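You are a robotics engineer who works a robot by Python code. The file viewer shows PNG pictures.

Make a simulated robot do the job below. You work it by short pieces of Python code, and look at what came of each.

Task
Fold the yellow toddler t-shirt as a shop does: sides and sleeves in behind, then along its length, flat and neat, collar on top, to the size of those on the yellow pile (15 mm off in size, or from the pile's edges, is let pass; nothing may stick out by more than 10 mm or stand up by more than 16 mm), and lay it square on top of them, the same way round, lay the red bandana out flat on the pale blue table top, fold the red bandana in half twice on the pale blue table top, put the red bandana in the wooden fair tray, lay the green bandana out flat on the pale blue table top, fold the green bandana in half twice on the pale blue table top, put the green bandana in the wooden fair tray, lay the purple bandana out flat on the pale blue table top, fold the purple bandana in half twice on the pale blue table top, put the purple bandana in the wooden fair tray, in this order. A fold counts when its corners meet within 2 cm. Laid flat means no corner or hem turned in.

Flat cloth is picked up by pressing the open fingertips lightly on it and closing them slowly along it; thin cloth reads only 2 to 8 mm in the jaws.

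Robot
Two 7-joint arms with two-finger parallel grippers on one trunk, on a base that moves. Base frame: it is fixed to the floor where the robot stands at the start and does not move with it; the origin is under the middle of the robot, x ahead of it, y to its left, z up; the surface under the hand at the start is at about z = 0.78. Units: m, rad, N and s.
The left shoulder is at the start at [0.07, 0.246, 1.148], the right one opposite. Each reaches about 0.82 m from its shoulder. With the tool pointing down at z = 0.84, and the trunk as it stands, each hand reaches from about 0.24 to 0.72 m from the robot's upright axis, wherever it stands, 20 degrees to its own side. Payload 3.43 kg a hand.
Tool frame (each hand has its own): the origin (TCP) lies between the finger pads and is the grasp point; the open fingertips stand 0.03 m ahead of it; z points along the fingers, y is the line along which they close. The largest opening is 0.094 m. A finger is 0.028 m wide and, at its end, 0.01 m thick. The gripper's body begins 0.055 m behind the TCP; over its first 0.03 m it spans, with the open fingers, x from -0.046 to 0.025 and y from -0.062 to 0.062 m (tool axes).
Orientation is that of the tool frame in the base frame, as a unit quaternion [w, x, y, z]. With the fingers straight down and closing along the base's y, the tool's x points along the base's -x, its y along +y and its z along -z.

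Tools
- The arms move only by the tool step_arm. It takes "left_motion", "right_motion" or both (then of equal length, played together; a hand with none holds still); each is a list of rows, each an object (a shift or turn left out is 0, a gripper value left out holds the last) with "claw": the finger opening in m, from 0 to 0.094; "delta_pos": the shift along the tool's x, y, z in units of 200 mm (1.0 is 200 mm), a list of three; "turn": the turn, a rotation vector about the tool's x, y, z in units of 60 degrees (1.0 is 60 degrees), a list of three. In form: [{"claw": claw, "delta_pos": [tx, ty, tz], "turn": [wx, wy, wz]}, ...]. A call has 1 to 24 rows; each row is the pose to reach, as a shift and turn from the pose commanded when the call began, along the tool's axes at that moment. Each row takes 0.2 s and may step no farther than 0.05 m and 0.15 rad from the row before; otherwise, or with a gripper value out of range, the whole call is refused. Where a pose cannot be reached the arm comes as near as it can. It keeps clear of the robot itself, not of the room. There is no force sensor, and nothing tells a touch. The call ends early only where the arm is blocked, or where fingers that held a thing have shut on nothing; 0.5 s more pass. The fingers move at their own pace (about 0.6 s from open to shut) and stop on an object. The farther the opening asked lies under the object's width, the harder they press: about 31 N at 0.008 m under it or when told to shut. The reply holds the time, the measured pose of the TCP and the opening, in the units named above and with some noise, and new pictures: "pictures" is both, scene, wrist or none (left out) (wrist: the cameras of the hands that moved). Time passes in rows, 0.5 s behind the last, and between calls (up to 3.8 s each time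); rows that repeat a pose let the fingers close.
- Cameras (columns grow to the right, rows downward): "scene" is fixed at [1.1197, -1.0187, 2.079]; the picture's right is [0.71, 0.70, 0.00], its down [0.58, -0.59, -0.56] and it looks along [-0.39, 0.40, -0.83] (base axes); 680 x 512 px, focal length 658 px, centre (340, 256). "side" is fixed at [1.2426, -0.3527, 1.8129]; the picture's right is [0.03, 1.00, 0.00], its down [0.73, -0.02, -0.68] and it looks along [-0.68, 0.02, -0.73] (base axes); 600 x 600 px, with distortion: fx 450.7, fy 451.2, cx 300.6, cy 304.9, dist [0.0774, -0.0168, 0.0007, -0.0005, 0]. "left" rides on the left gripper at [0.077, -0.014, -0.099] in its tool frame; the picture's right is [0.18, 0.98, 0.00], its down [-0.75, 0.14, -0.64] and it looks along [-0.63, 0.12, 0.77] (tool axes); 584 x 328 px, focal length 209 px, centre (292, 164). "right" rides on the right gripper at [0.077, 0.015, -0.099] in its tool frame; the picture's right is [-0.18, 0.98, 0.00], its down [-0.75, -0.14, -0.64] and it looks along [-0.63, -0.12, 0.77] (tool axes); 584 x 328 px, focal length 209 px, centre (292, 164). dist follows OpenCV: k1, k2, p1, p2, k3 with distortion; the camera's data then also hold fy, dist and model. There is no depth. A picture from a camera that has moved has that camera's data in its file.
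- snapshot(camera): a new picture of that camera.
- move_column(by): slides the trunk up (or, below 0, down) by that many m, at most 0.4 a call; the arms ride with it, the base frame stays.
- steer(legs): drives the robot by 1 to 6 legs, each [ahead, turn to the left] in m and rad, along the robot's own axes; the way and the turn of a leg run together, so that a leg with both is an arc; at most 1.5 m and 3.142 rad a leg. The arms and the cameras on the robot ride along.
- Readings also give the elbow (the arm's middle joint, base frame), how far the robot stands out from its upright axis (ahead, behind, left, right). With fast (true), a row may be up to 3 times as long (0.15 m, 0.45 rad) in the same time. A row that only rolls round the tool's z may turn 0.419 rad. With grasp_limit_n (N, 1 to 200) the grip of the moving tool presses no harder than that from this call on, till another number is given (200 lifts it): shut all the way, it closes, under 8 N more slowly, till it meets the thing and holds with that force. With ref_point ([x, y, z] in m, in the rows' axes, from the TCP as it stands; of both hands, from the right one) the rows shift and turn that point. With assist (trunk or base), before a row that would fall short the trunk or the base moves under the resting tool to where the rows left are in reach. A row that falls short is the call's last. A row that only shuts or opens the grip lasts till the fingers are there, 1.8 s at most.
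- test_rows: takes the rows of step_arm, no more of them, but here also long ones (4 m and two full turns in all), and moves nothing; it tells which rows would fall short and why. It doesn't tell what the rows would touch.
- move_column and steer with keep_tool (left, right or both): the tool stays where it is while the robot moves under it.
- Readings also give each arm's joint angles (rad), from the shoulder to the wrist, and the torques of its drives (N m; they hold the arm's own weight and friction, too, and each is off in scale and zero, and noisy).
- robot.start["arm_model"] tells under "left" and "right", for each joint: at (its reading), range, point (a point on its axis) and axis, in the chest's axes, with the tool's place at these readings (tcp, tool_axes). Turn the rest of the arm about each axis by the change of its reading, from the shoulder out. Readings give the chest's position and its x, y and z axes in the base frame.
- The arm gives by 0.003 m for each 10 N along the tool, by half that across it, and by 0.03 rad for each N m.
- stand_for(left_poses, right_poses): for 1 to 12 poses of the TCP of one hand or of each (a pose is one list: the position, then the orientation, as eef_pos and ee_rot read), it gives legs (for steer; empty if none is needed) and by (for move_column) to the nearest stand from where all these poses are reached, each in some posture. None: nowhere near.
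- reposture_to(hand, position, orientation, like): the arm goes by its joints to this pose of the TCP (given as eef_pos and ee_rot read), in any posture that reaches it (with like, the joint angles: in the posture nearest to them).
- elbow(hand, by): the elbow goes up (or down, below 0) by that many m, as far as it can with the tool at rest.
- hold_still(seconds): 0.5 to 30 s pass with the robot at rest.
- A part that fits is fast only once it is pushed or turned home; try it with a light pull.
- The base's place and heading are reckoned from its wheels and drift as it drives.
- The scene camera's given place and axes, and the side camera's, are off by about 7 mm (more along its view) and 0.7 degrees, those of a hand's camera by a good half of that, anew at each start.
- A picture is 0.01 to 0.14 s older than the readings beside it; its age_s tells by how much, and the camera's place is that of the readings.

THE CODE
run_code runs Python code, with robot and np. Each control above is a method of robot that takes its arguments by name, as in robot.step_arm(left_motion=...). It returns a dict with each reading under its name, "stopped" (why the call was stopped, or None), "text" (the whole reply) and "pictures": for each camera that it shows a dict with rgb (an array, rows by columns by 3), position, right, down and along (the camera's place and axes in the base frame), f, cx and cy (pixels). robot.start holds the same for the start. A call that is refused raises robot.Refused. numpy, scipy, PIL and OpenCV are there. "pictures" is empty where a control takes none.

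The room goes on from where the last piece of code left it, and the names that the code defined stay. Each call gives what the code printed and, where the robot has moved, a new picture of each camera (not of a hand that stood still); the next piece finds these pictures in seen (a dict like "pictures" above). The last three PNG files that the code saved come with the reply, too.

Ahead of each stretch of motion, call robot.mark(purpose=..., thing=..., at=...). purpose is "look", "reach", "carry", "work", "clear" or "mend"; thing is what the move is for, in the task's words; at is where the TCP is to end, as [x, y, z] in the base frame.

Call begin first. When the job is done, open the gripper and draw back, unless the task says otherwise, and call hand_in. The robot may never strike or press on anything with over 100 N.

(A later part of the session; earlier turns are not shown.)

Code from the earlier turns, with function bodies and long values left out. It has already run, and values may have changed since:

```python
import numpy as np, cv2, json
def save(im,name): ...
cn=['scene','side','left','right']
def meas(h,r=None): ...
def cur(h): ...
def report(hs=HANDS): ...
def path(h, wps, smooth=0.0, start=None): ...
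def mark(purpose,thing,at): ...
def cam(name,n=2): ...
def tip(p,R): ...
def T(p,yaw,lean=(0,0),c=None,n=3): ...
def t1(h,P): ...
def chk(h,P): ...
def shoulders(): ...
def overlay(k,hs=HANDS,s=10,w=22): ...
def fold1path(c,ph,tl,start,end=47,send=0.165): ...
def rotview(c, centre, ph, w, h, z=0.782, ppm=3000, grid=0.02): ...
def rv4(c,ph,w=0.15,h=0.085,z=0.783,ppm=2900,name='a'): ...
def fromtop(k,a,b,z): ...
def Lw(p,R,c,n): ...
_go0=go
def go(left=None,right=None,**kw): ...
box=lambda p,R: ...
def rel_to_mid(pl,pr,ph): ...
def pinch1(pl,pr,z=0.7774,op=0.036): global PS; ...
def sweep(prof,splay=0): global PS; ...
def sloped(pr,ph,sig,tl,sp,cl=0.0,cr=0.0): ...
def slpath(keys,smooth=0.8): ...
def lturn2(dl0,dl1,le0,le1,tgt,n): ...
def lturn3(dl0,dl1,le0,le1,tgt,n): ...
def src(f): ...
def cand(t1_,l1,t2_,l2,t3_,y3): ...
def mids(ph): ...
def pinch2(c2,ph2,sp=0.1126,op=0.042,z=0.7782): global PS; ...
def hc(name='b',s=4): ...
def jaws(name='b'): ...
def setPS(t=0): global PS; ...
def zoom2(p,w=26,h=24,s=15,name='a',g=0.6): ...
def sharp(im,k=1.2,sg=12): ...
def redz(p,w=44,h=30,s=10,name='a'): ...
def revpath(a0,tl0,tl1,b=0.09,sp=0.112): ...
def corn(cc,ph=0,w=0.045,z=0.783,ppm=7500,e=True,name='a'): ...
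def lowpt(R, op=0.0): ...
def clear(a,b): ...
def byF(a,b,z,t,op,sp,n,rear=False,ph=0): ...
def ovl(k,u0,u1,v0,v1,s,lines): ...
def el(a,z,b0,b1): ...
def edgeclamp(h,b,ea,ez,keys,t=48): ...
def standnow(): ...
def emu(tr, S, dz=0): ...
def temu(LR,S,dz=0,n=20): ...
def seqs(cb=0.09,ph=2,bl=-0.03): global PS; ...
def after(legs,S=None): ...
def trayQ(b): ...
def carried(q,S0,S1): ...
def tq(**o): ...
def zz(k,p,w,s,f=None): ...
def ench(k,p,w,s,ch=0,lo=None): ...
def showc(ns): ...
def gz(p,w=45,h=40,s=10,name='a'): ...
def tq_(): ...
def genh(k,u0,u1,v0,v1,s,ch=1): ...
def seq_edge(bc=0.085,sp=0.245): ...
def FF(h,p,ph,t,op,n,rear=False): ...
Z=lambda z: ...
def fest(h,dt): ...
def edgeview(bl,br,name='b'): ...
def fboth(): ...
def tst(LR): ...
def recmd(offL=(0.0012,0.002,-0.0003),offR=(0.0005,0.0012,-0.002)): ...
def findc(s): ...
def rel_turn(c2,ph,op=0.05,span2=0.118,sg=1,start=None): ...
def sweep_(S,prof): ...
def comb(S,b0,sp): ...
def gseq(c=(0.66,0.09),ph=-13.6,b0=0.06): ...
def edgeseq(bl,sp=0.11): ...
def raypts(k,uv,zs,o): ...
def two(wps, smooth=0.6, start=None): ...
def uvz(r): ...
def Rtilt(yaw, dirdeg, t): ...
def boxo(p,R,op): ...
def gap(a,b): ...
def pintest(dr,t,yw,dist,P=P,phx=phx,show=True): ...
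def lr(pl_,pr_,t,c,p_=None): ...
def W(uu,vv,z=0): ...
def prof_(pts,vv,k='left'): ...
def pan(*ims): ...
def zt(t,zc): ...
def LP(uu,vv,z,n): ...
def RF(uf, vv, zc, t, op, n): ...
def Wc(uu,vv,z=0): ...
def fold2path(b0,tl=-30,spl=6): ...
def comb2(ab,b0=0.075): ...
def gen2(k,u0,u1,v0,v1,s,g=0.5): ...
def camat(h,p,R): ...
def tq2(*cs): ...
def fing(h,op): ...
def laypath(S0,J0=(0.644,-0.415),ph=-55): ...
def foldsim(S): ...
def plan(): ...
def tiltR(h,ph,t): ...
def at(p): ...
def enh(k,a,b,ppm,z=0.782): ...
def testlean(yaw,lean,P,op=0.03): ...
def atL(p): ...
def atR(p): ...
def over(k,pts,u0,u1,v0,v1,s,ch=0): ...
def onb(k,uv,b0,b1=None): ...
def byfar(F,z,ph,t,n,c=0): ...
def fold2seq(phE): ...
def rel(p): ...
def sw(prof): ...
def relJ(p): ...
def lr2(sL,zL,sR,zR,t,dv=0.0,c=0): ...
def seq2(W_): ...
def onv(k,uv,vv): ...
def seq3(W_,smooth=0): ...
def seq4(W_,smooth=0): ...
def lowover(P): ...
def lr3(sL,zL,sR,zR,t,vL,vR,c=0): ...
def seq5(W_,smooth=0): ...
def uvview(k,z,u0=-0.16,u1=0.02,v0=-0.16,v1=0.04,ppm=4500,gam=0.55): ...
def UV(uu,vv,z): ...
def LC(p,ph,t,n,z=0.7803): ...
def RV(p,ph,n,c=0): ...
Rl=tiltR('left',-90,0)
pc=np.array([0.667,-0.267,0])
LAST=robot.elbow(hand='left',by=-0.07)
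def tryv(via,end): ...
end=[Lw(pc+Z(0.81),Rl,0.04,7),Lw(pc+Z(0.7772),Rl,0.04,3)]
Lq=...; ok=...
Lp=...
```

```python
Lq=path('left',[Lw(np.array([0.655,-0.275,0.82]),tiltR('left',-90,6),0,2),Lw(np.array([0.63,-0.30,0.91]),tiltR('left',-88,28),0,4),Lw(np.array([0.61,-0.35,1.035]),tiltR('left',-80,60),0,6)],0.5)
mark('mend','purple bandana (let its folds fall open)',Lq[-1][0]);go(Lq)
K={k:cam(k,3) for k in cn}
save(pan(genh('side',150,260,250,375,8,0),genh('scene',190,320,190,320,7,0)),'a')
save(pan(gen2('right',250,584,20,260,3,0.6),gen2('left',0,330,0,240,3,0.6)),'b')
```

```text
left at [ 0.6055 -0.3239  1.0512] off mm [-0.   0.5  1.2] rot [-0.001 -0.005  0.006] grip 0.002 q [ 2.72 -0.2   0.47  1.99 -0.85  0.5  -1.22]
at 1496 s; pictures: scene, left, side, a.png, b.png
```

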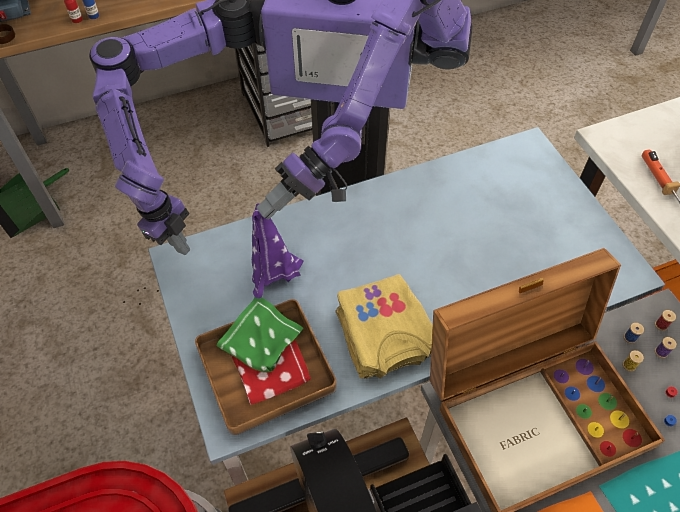

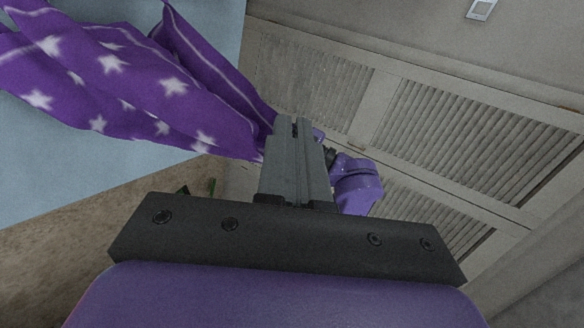

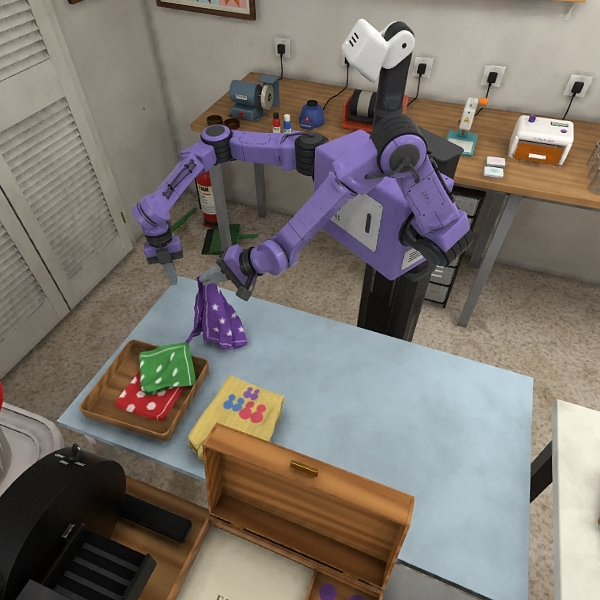

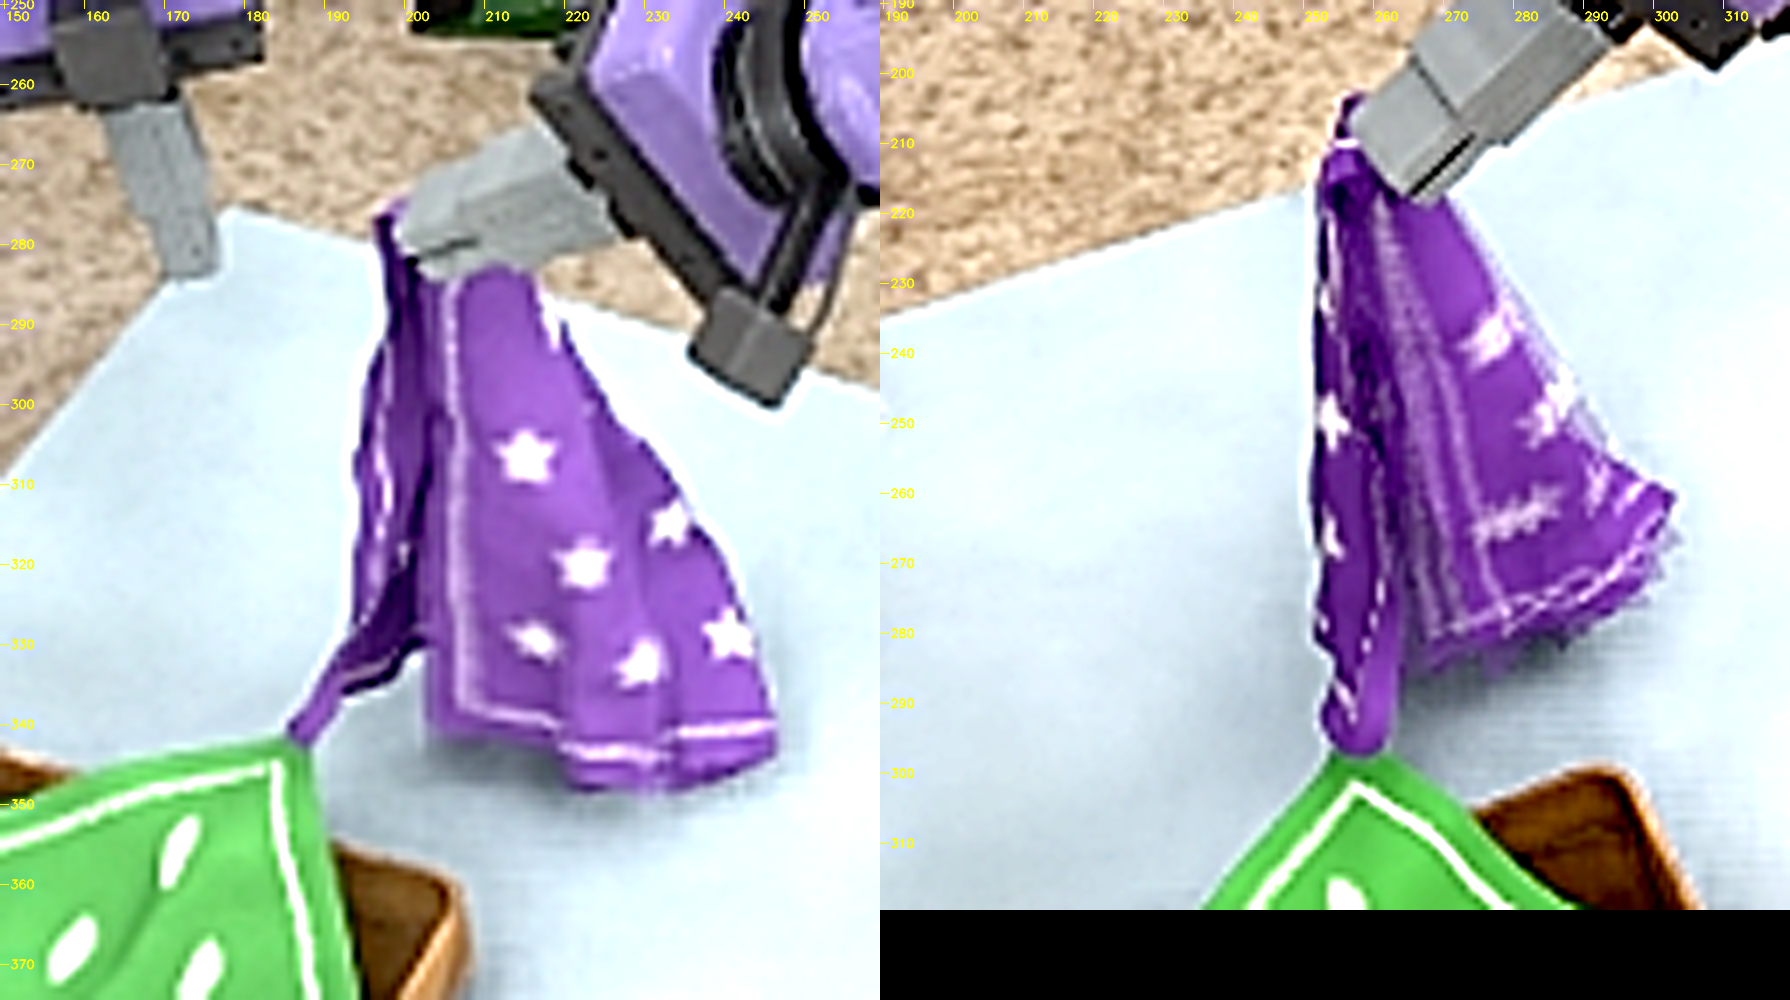

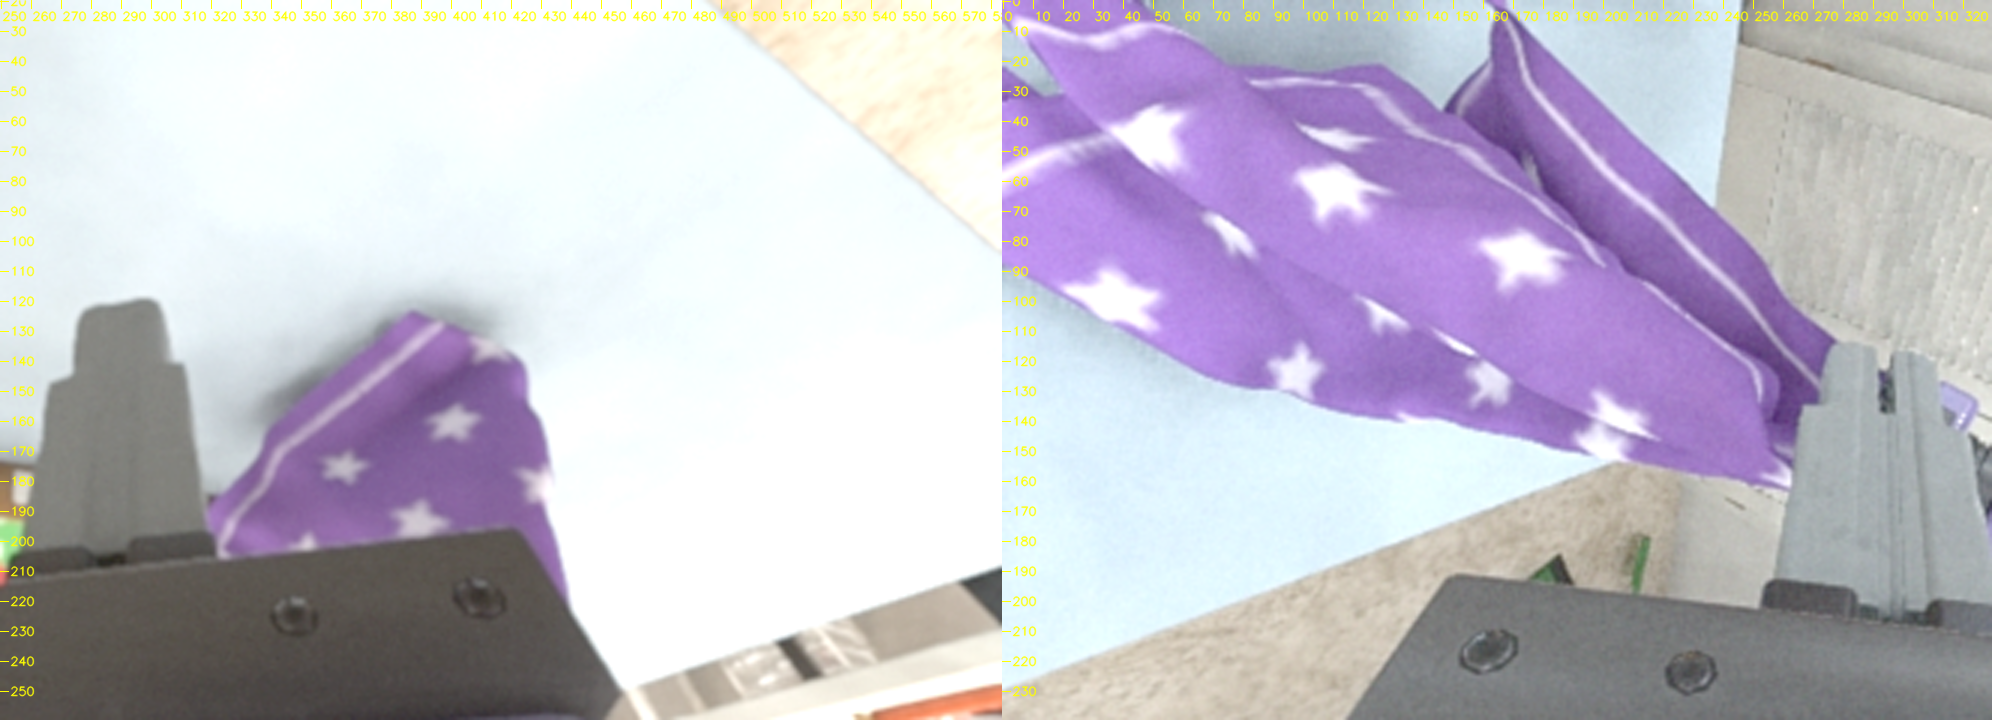

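```python
K={k:cam(k,5) for k in cn}
save(pan(genh('side',180,260,262,360,10,0),genh('scene',235,315,195,305,9,0)),'a')
save(genh('left',0,330,0,240,5,0),'b')
```

```text
at 1496 s; pictures: a.png, b.png
```

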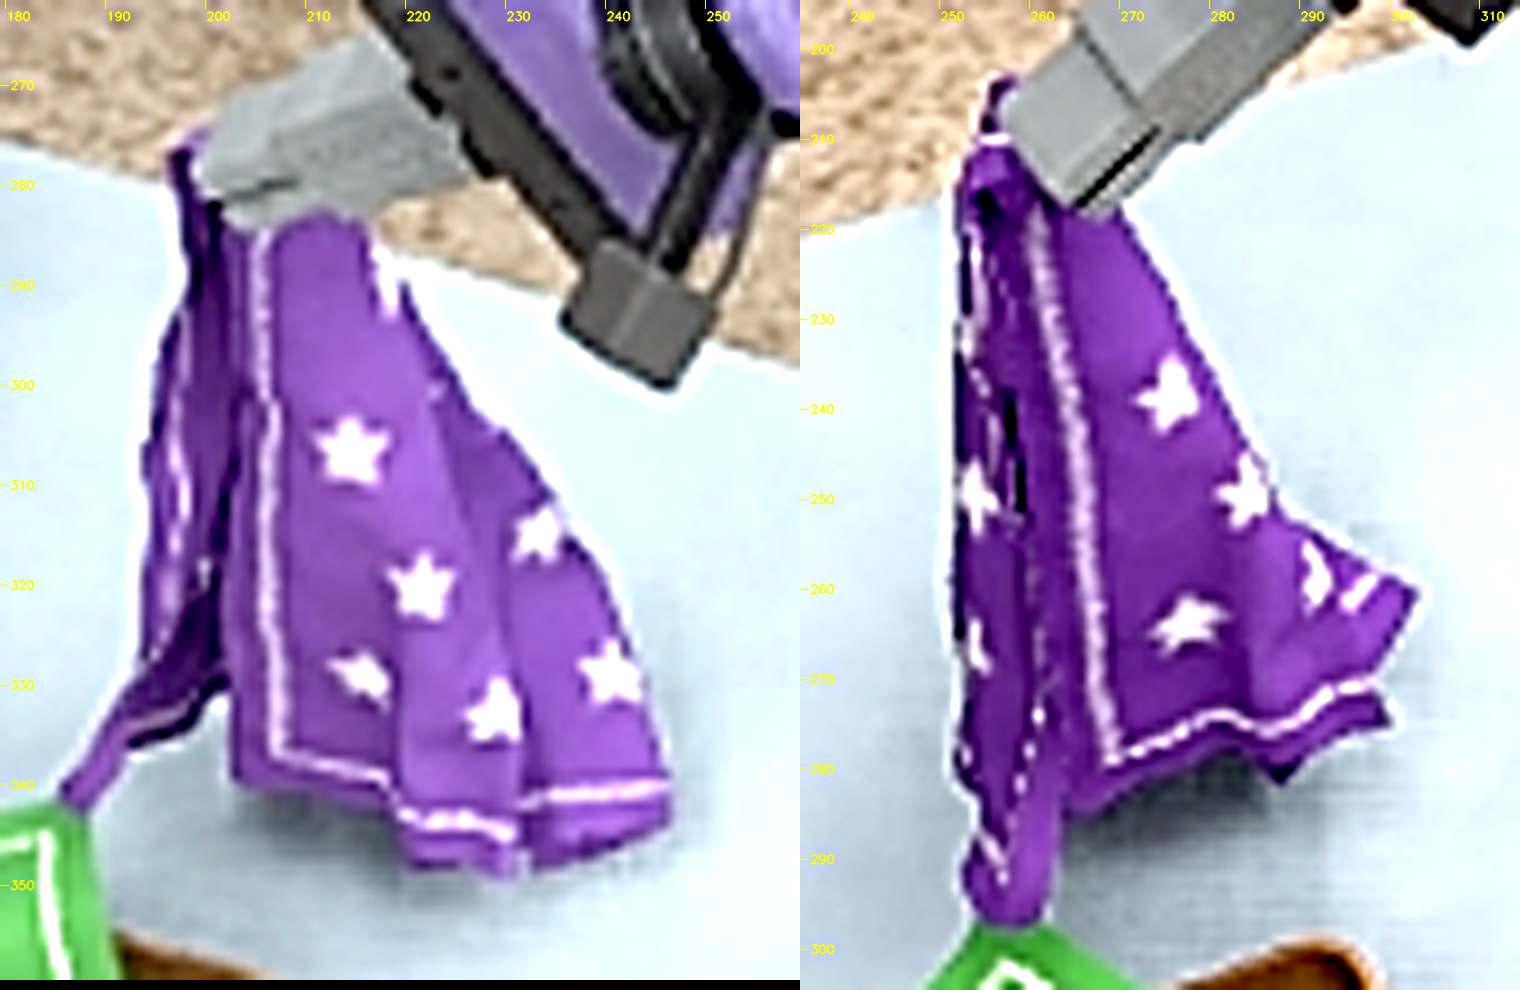

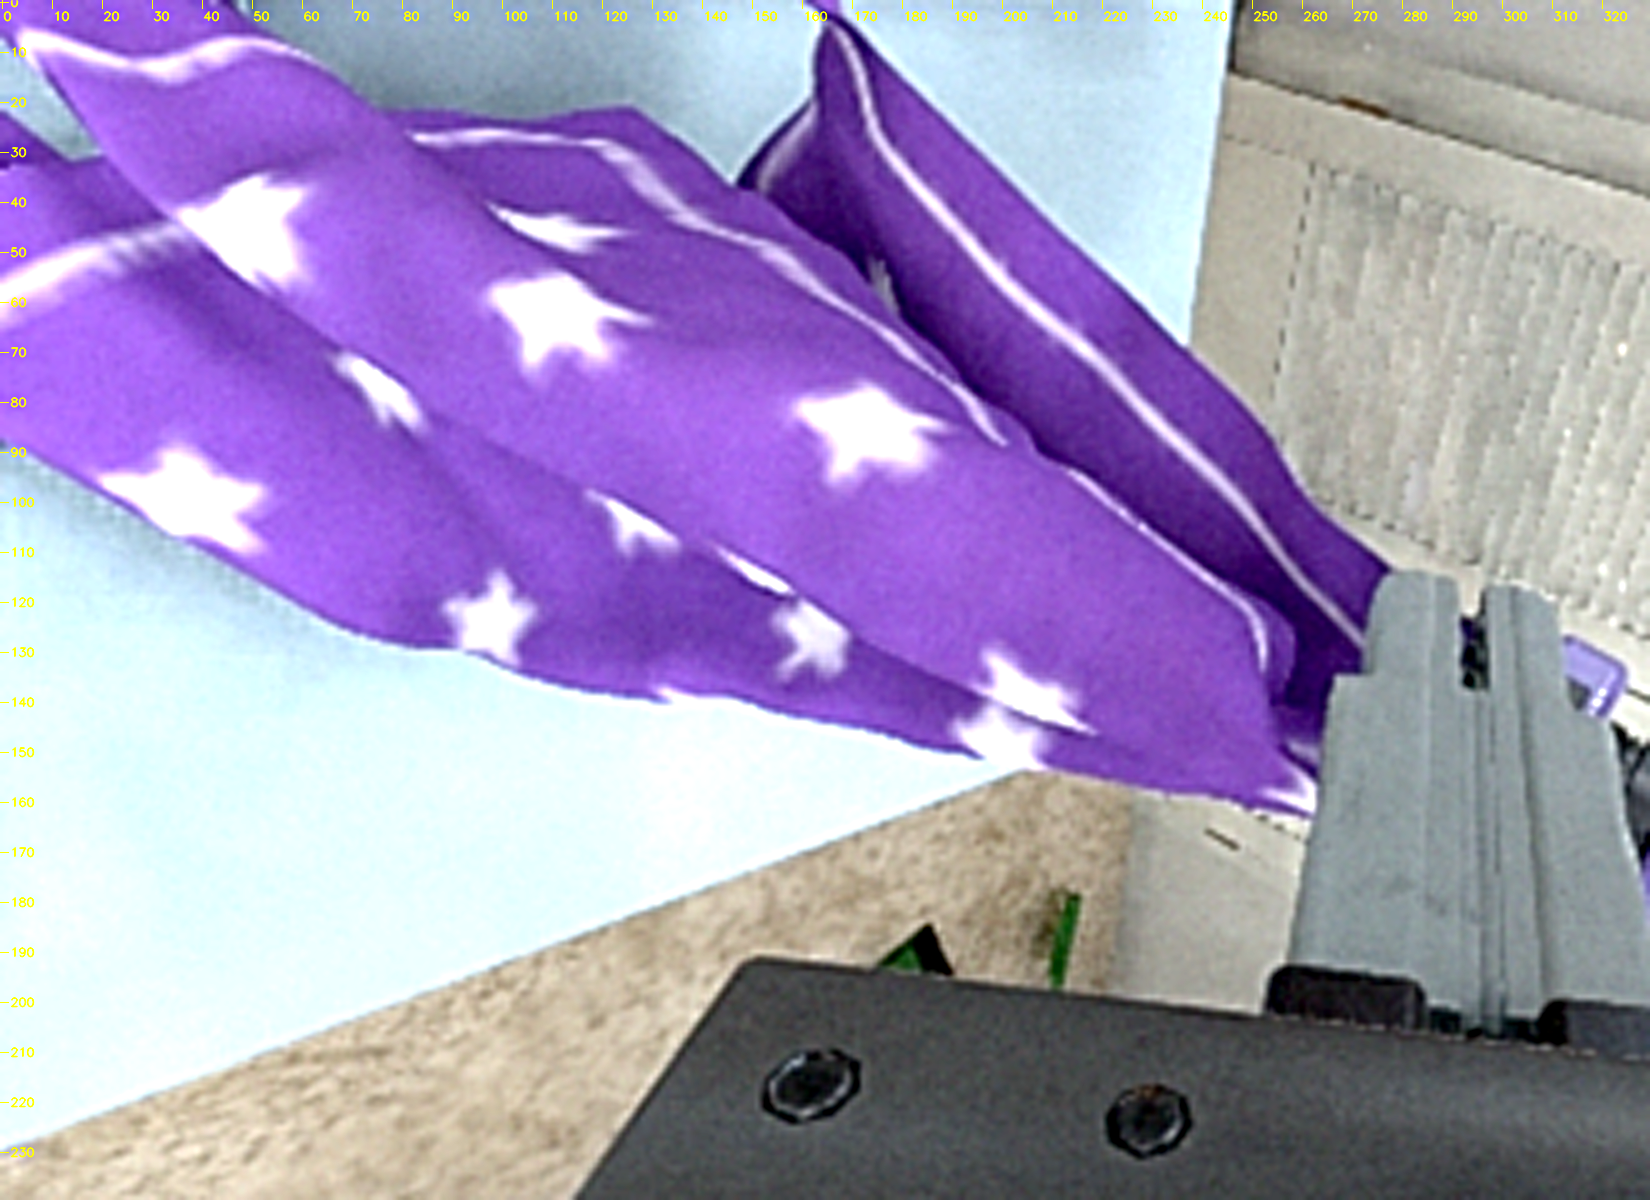

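```python
for nm,o in dict(Pd=dict(side=(202.7,340),scene=(264.5,286),left=(126,21)),Pdw=dict(side=(207.2,336.7),scene=(269,279),left=(119,28)),J=dict(side=(187.5,342),scene=(257.5,297.5)),pleat=dict(side=(231,344.5),scene=(296.5,270),left=(3,6)),fold=dict(side=(246.5,343.5),scene=(303,260.5),right=(385,123)),outer=dict(side=(193,335),scene=(252,281))).items():
    p,e=tq(**o);print(nm,p,e)
p,R=meas('left')[:2];print(p+0.03*R[:,2])
```

```text
Pd [ 0.637  -0.3714  0.8129] [1.5, 0.5, 1.8]
Pdw [ 0.6311 -0.3576  0.8262] [0.9, 0.6, 1.3]
J [ 0.6695 -0.3963  0.8289] [0.1, 0.1]
pleat [ 0.6283 -0.2886  0.8189] [2.0, 1.8, 1.9]
fold [ 0.5596 -0.2763  0.7309] [10.1, 25.8, 24.5]
outer [ 0.6357 -0.3952  0.8328] [8.0, 8.0]
[ 0.61021465 -0.3494731   1.03625437]
at 1496 s; pictures: none, as the robot has not moved
```

```python
Lq=path('left',[Lw(np.array([0.615,-0.405,1.035]),tiltR('left',-55,60),0,6),(None,None,None,2)],0.5)
print(t1('left',Lq),gap(Lq[-1],cur('right')))
go(Lq)
K={k:cam(k,1) for k in cn};K={k:cam(k,4) for k in cn}
save(pan(genh('side',155,245,255,360,9,0),genh('scene',205,300,200,310,9,0)),'a')
save(pan(gen2('right',250,584,20,260,3,0.6),gen2('left',0,330,0,240,3,0.6)),'b')
```

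```text
every row is in reach 0.112
left at [ 0.6001 -0.3835  1.0512] off mm [-0.   0.2  1.2] rot [ 0.003 -0.005  0.008] grip 0.002 q [ 2.54 -0.24  0.75  1.76  0.81  0.61 -2.68]
at 1500 s; pictures: scene, left, side, a.png, b.png
```

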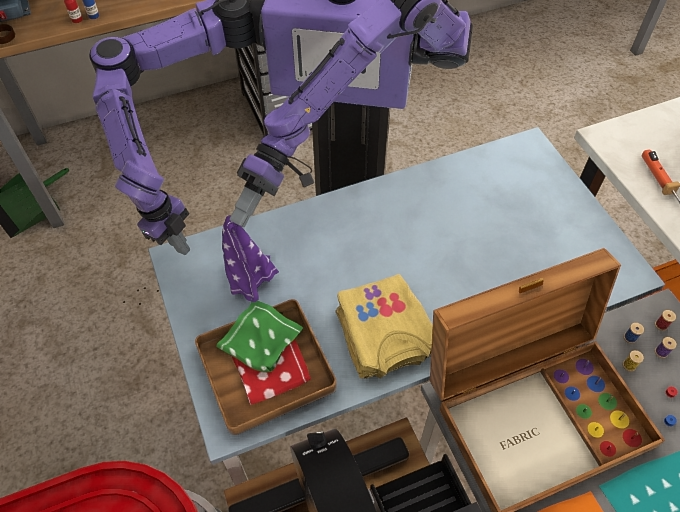

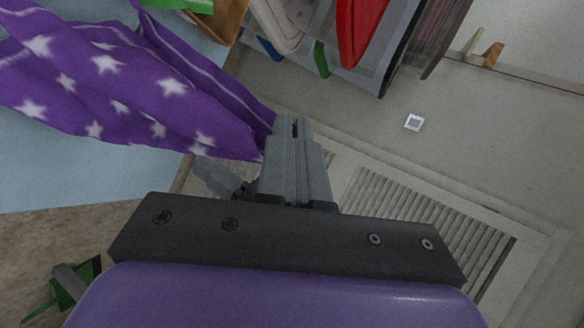

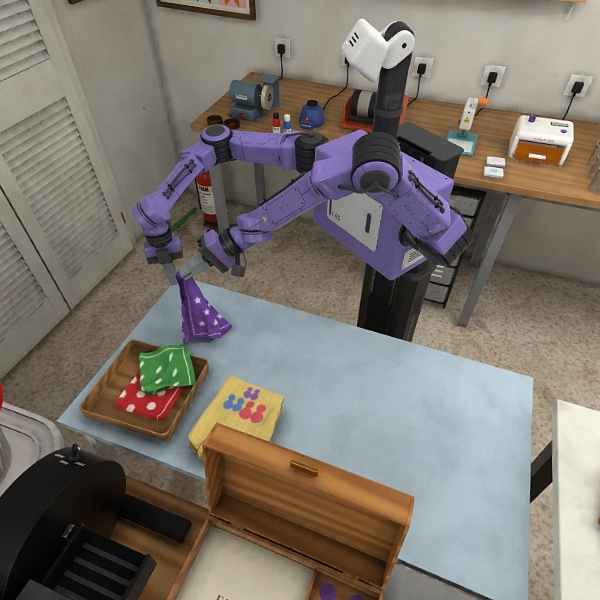

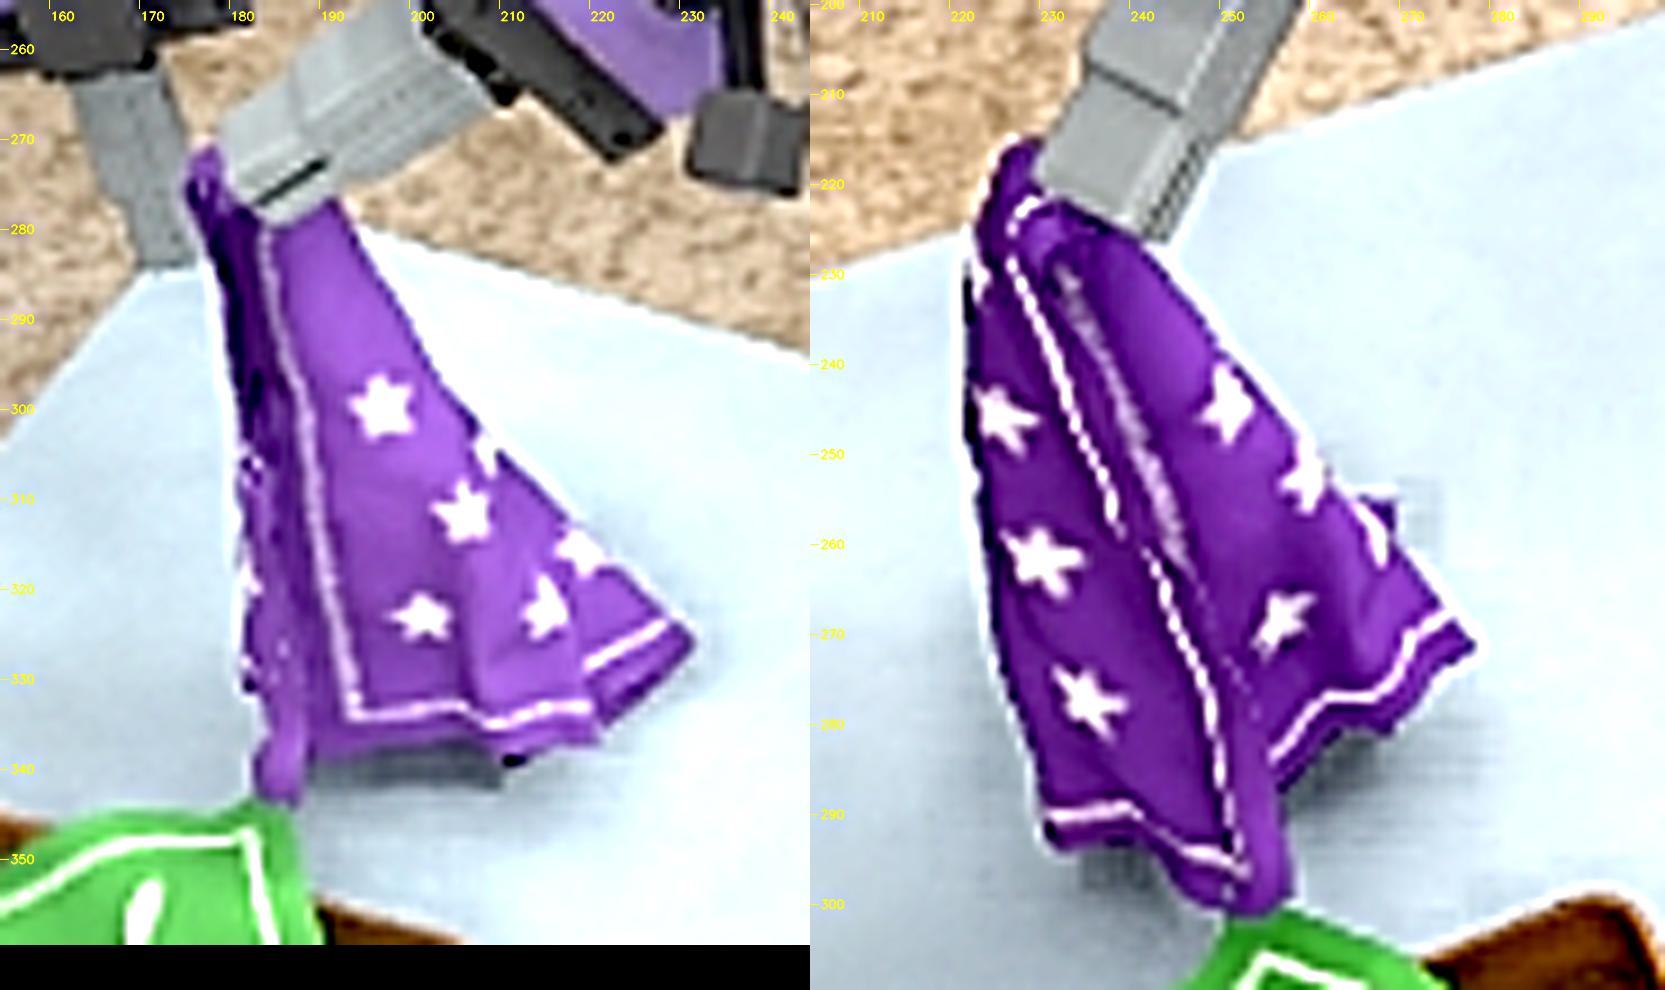

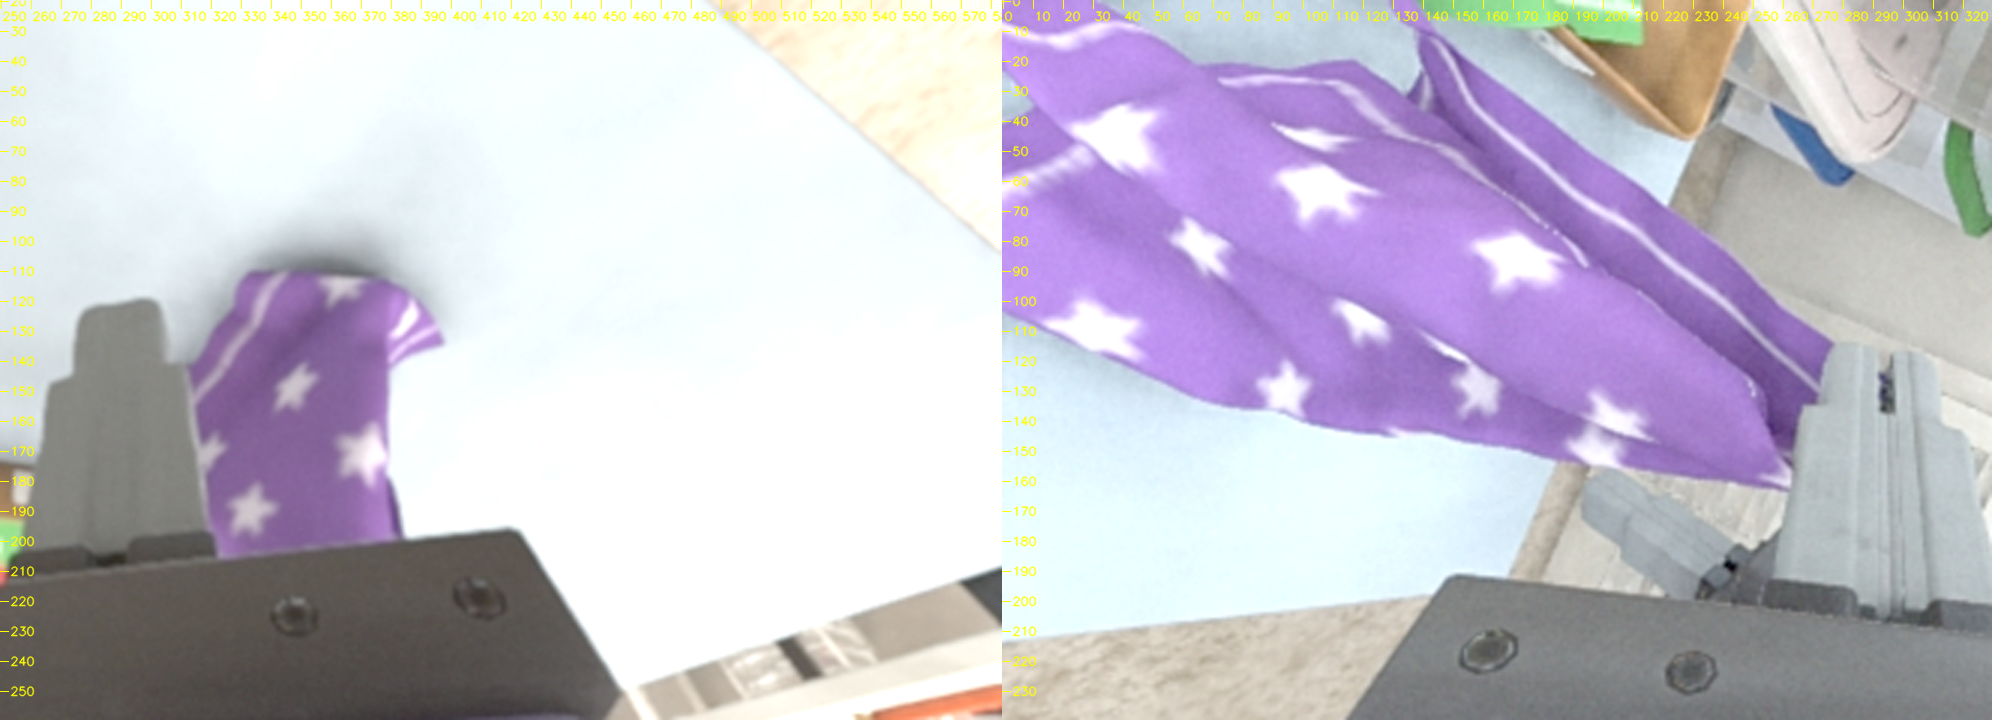

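```python
for nm,W in dict(a=[T((0.60,-0.365,1.03),-120,(12,-40),0,5),T((0.585,-0.335,1.024),-70,(0,-30),0,7),T((0.58,-0.33,1.022),-20,(0,-28),0,7)],
                 b=[T((0.60,-0.365,1.03),-130,(25,-25),0,5),T((0.585,-0.335,1.024),-75,(10,-20),0,7),T((0.58,-0.33,1.022),-20,(0,-25),0,7)],
                 c=[T((0.60,-0.365,1.03),-110,(35,-35),0,5),T((0.585,-0.335,1.024),-65,(25,-25),0,7),T((0.58,-0.33,1.022),-20,(10,-25),0,7)]).items():
    P=path('left',W,0.5);print(nm,t1('left',P)[:200],chk('left',P),min(gap(x,cur('right')) for x in P))
```

```text
a left hand would fall short: row 5, 6, 7, 8, 9, 10, 11 (row 5: joint 7 at its end (1 is at the shoulder); short by 0.009 m and 0.175 rad; another posture of the arm reaches the last pose; with assist t [0.008 0.137] 0.113
b left hand would fall short: row 3, 4, 5, 6, 7, 8, 9, 10, 11, 12, 13, 14, 15, 16, 17 (row 3: joint 7 at its end (1 is at the shoulder); short by 0.008 m and 0.122 rad; another posture of the arm reache [0.007 0.147] 0.113
c every row is in reach [0.008 0.125] 0.113
at 1500 s; pictures: scene, side
```

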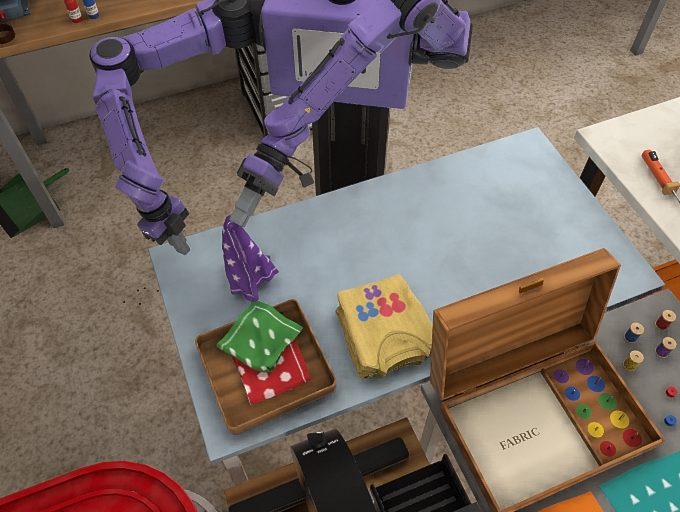

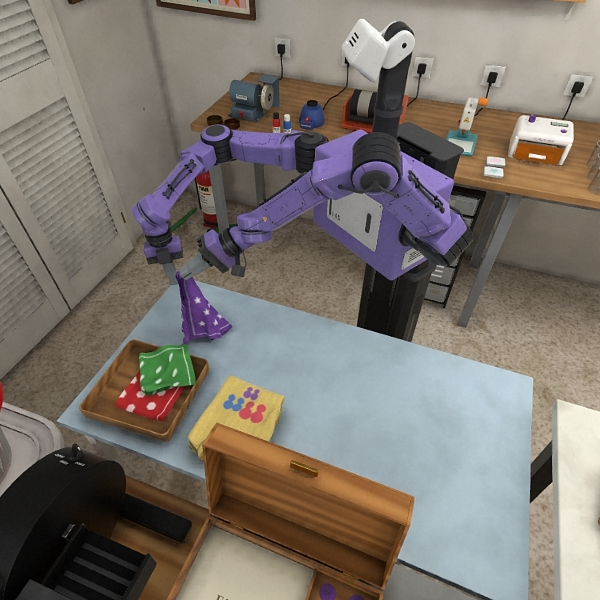

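```python
W=[T((0.605,-0.37,1.04),-110,(35,-35),0,5),T((0.60,-0.345,1.038),-65,(25,-25),0,7),T((0.595,-0.335,1.035),-20,(10,-25),0,7),(None,None,None,2)]
P=path('left',W,0.5);print(t1('left',P))
go(P)
K={k:cam(k,1) for k in cn};K={k:cam(k,4) for k in cn}
save(pan(genh('side',165,265,255,365,9,0),genh('scene',220,320,190,310,8,0)),'a')
save(pan(gen2('right',250,584,20,260,3,0.6),gen2('left',100,430,0,240,3,0.6)),'b')
```

```text
every row is in reach
left at [ 0.5893 -0.3225  1.063 ] off mm [-0.6 -0.1  1.3] rot [ 0.002 -0.006  0.003] grip 0.002 q [ 2.34  0.14  1.03  1.66  1.78  0.96 -1.87]
at 1505 s; pictures: scene, left, side, a.png, b.png
```

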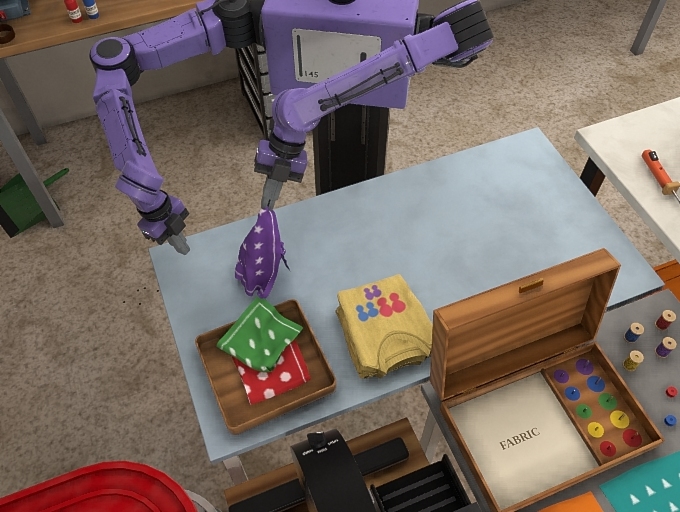

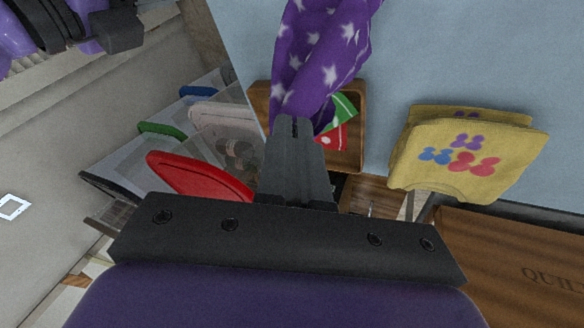

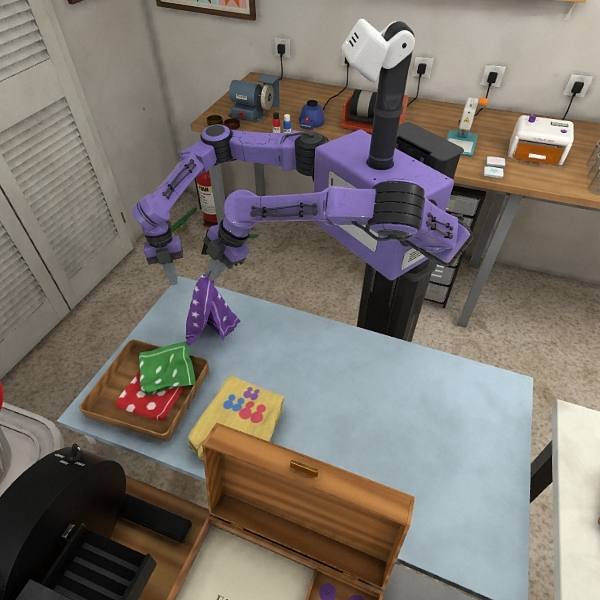

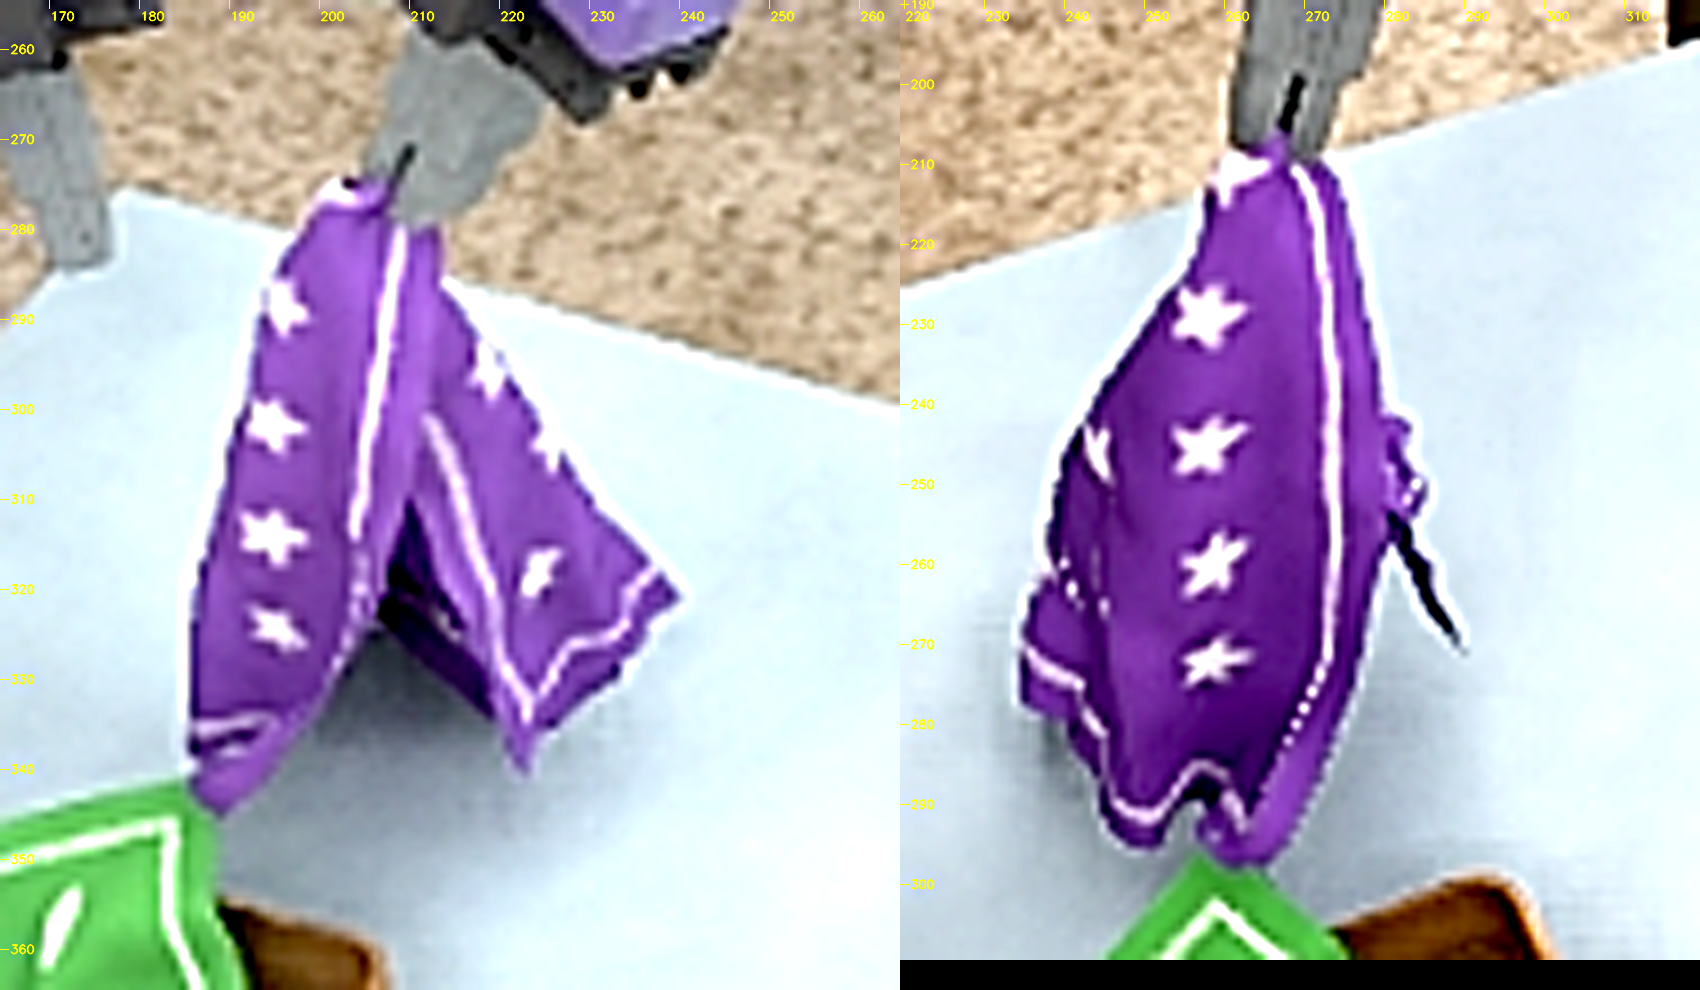

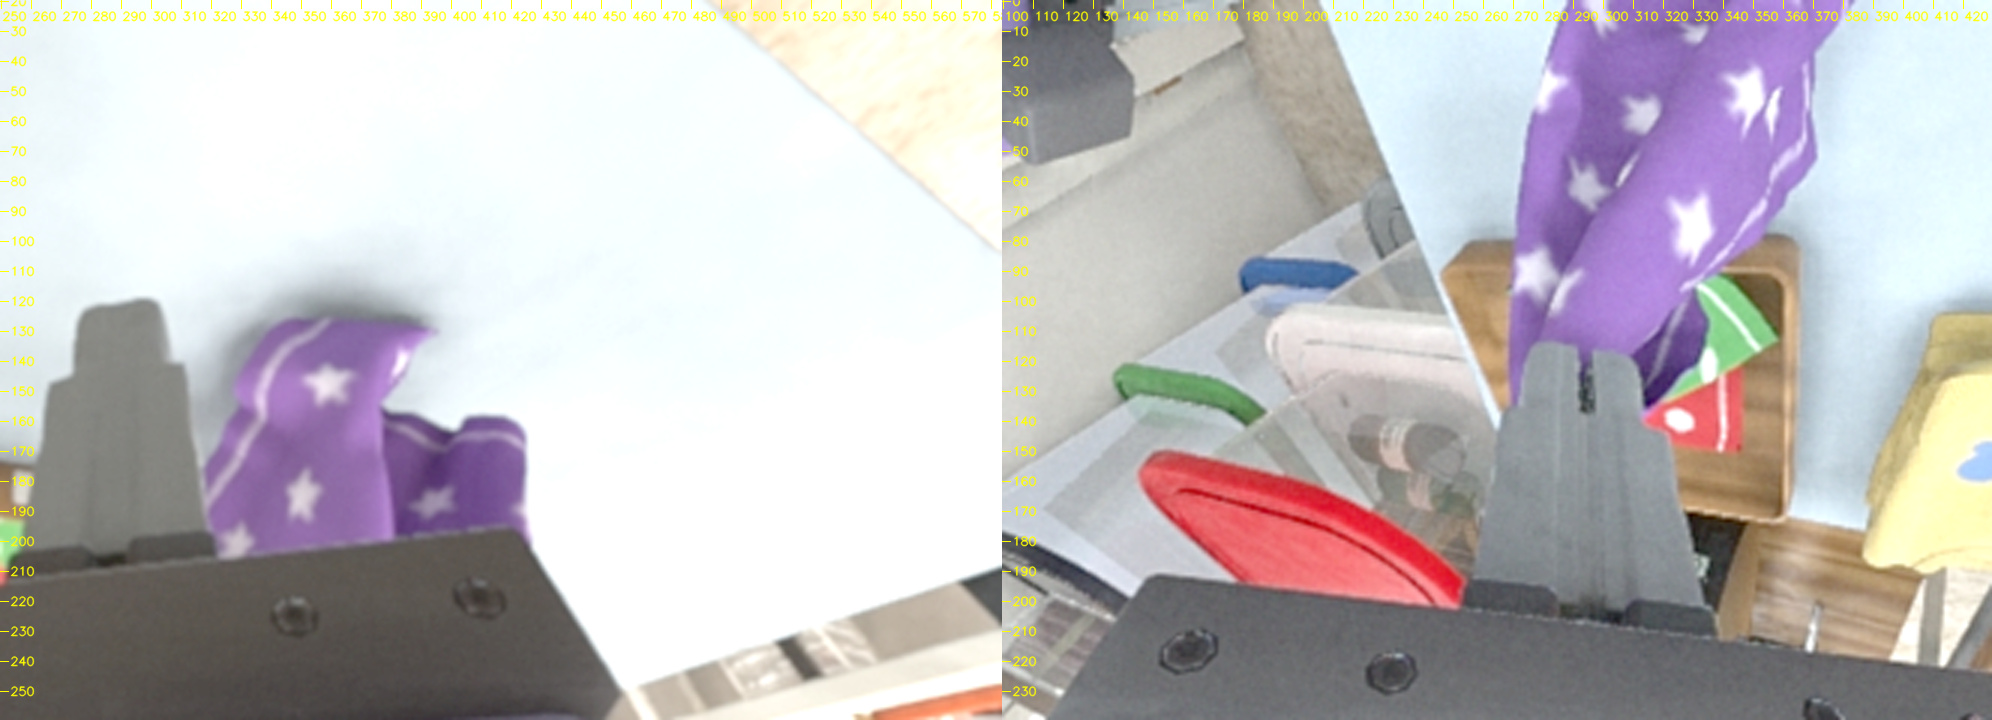

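```python
print(tq(side=(222.5,340.5),scene=(290,271)))
W=[T((0.60,-0.335,1.037),75,(10,-25),0,8),(None,None,None,2)]
P=path('left',W,0)
def go_roll(h,P):
    return _go0(P if h=='left' else None,P if h=='right' else None)
P=path('left',[T((0.60,-0.335,1.037),75,(10,-25),0,12),(None,None,None,2)],0);print(t1('left',P),chk('left',P))
go(P)
K={k:cam(k,1) for k in cn};K={k:cam(k,4) for k in cn}
save(pan(genh('side',165,265,255,365,9,0),genh('scene',220,320,190,310,8,0)),'a')
save(pan(gen2('right',250,584,20,260,3,0.6),gen2('left',100,430,0,240,3,0.6)),'b')
```

```text
(array([ 0.6343, -0.3071,  0.8349]), [0.1, 0.1])
every row is in reach [0.    0.138]
left at [ 0.5947 -0.3223  1.0652] off mm [-0.3  0.1  1.5] rot [ 0.    -0.004  0.01 ] grip 0.002 q [ 2.43  0.09  0.93  1.66  1.96  0.87 -0.27]
at 1508 s; pictures: scene, left, side, a.png, b.png
```

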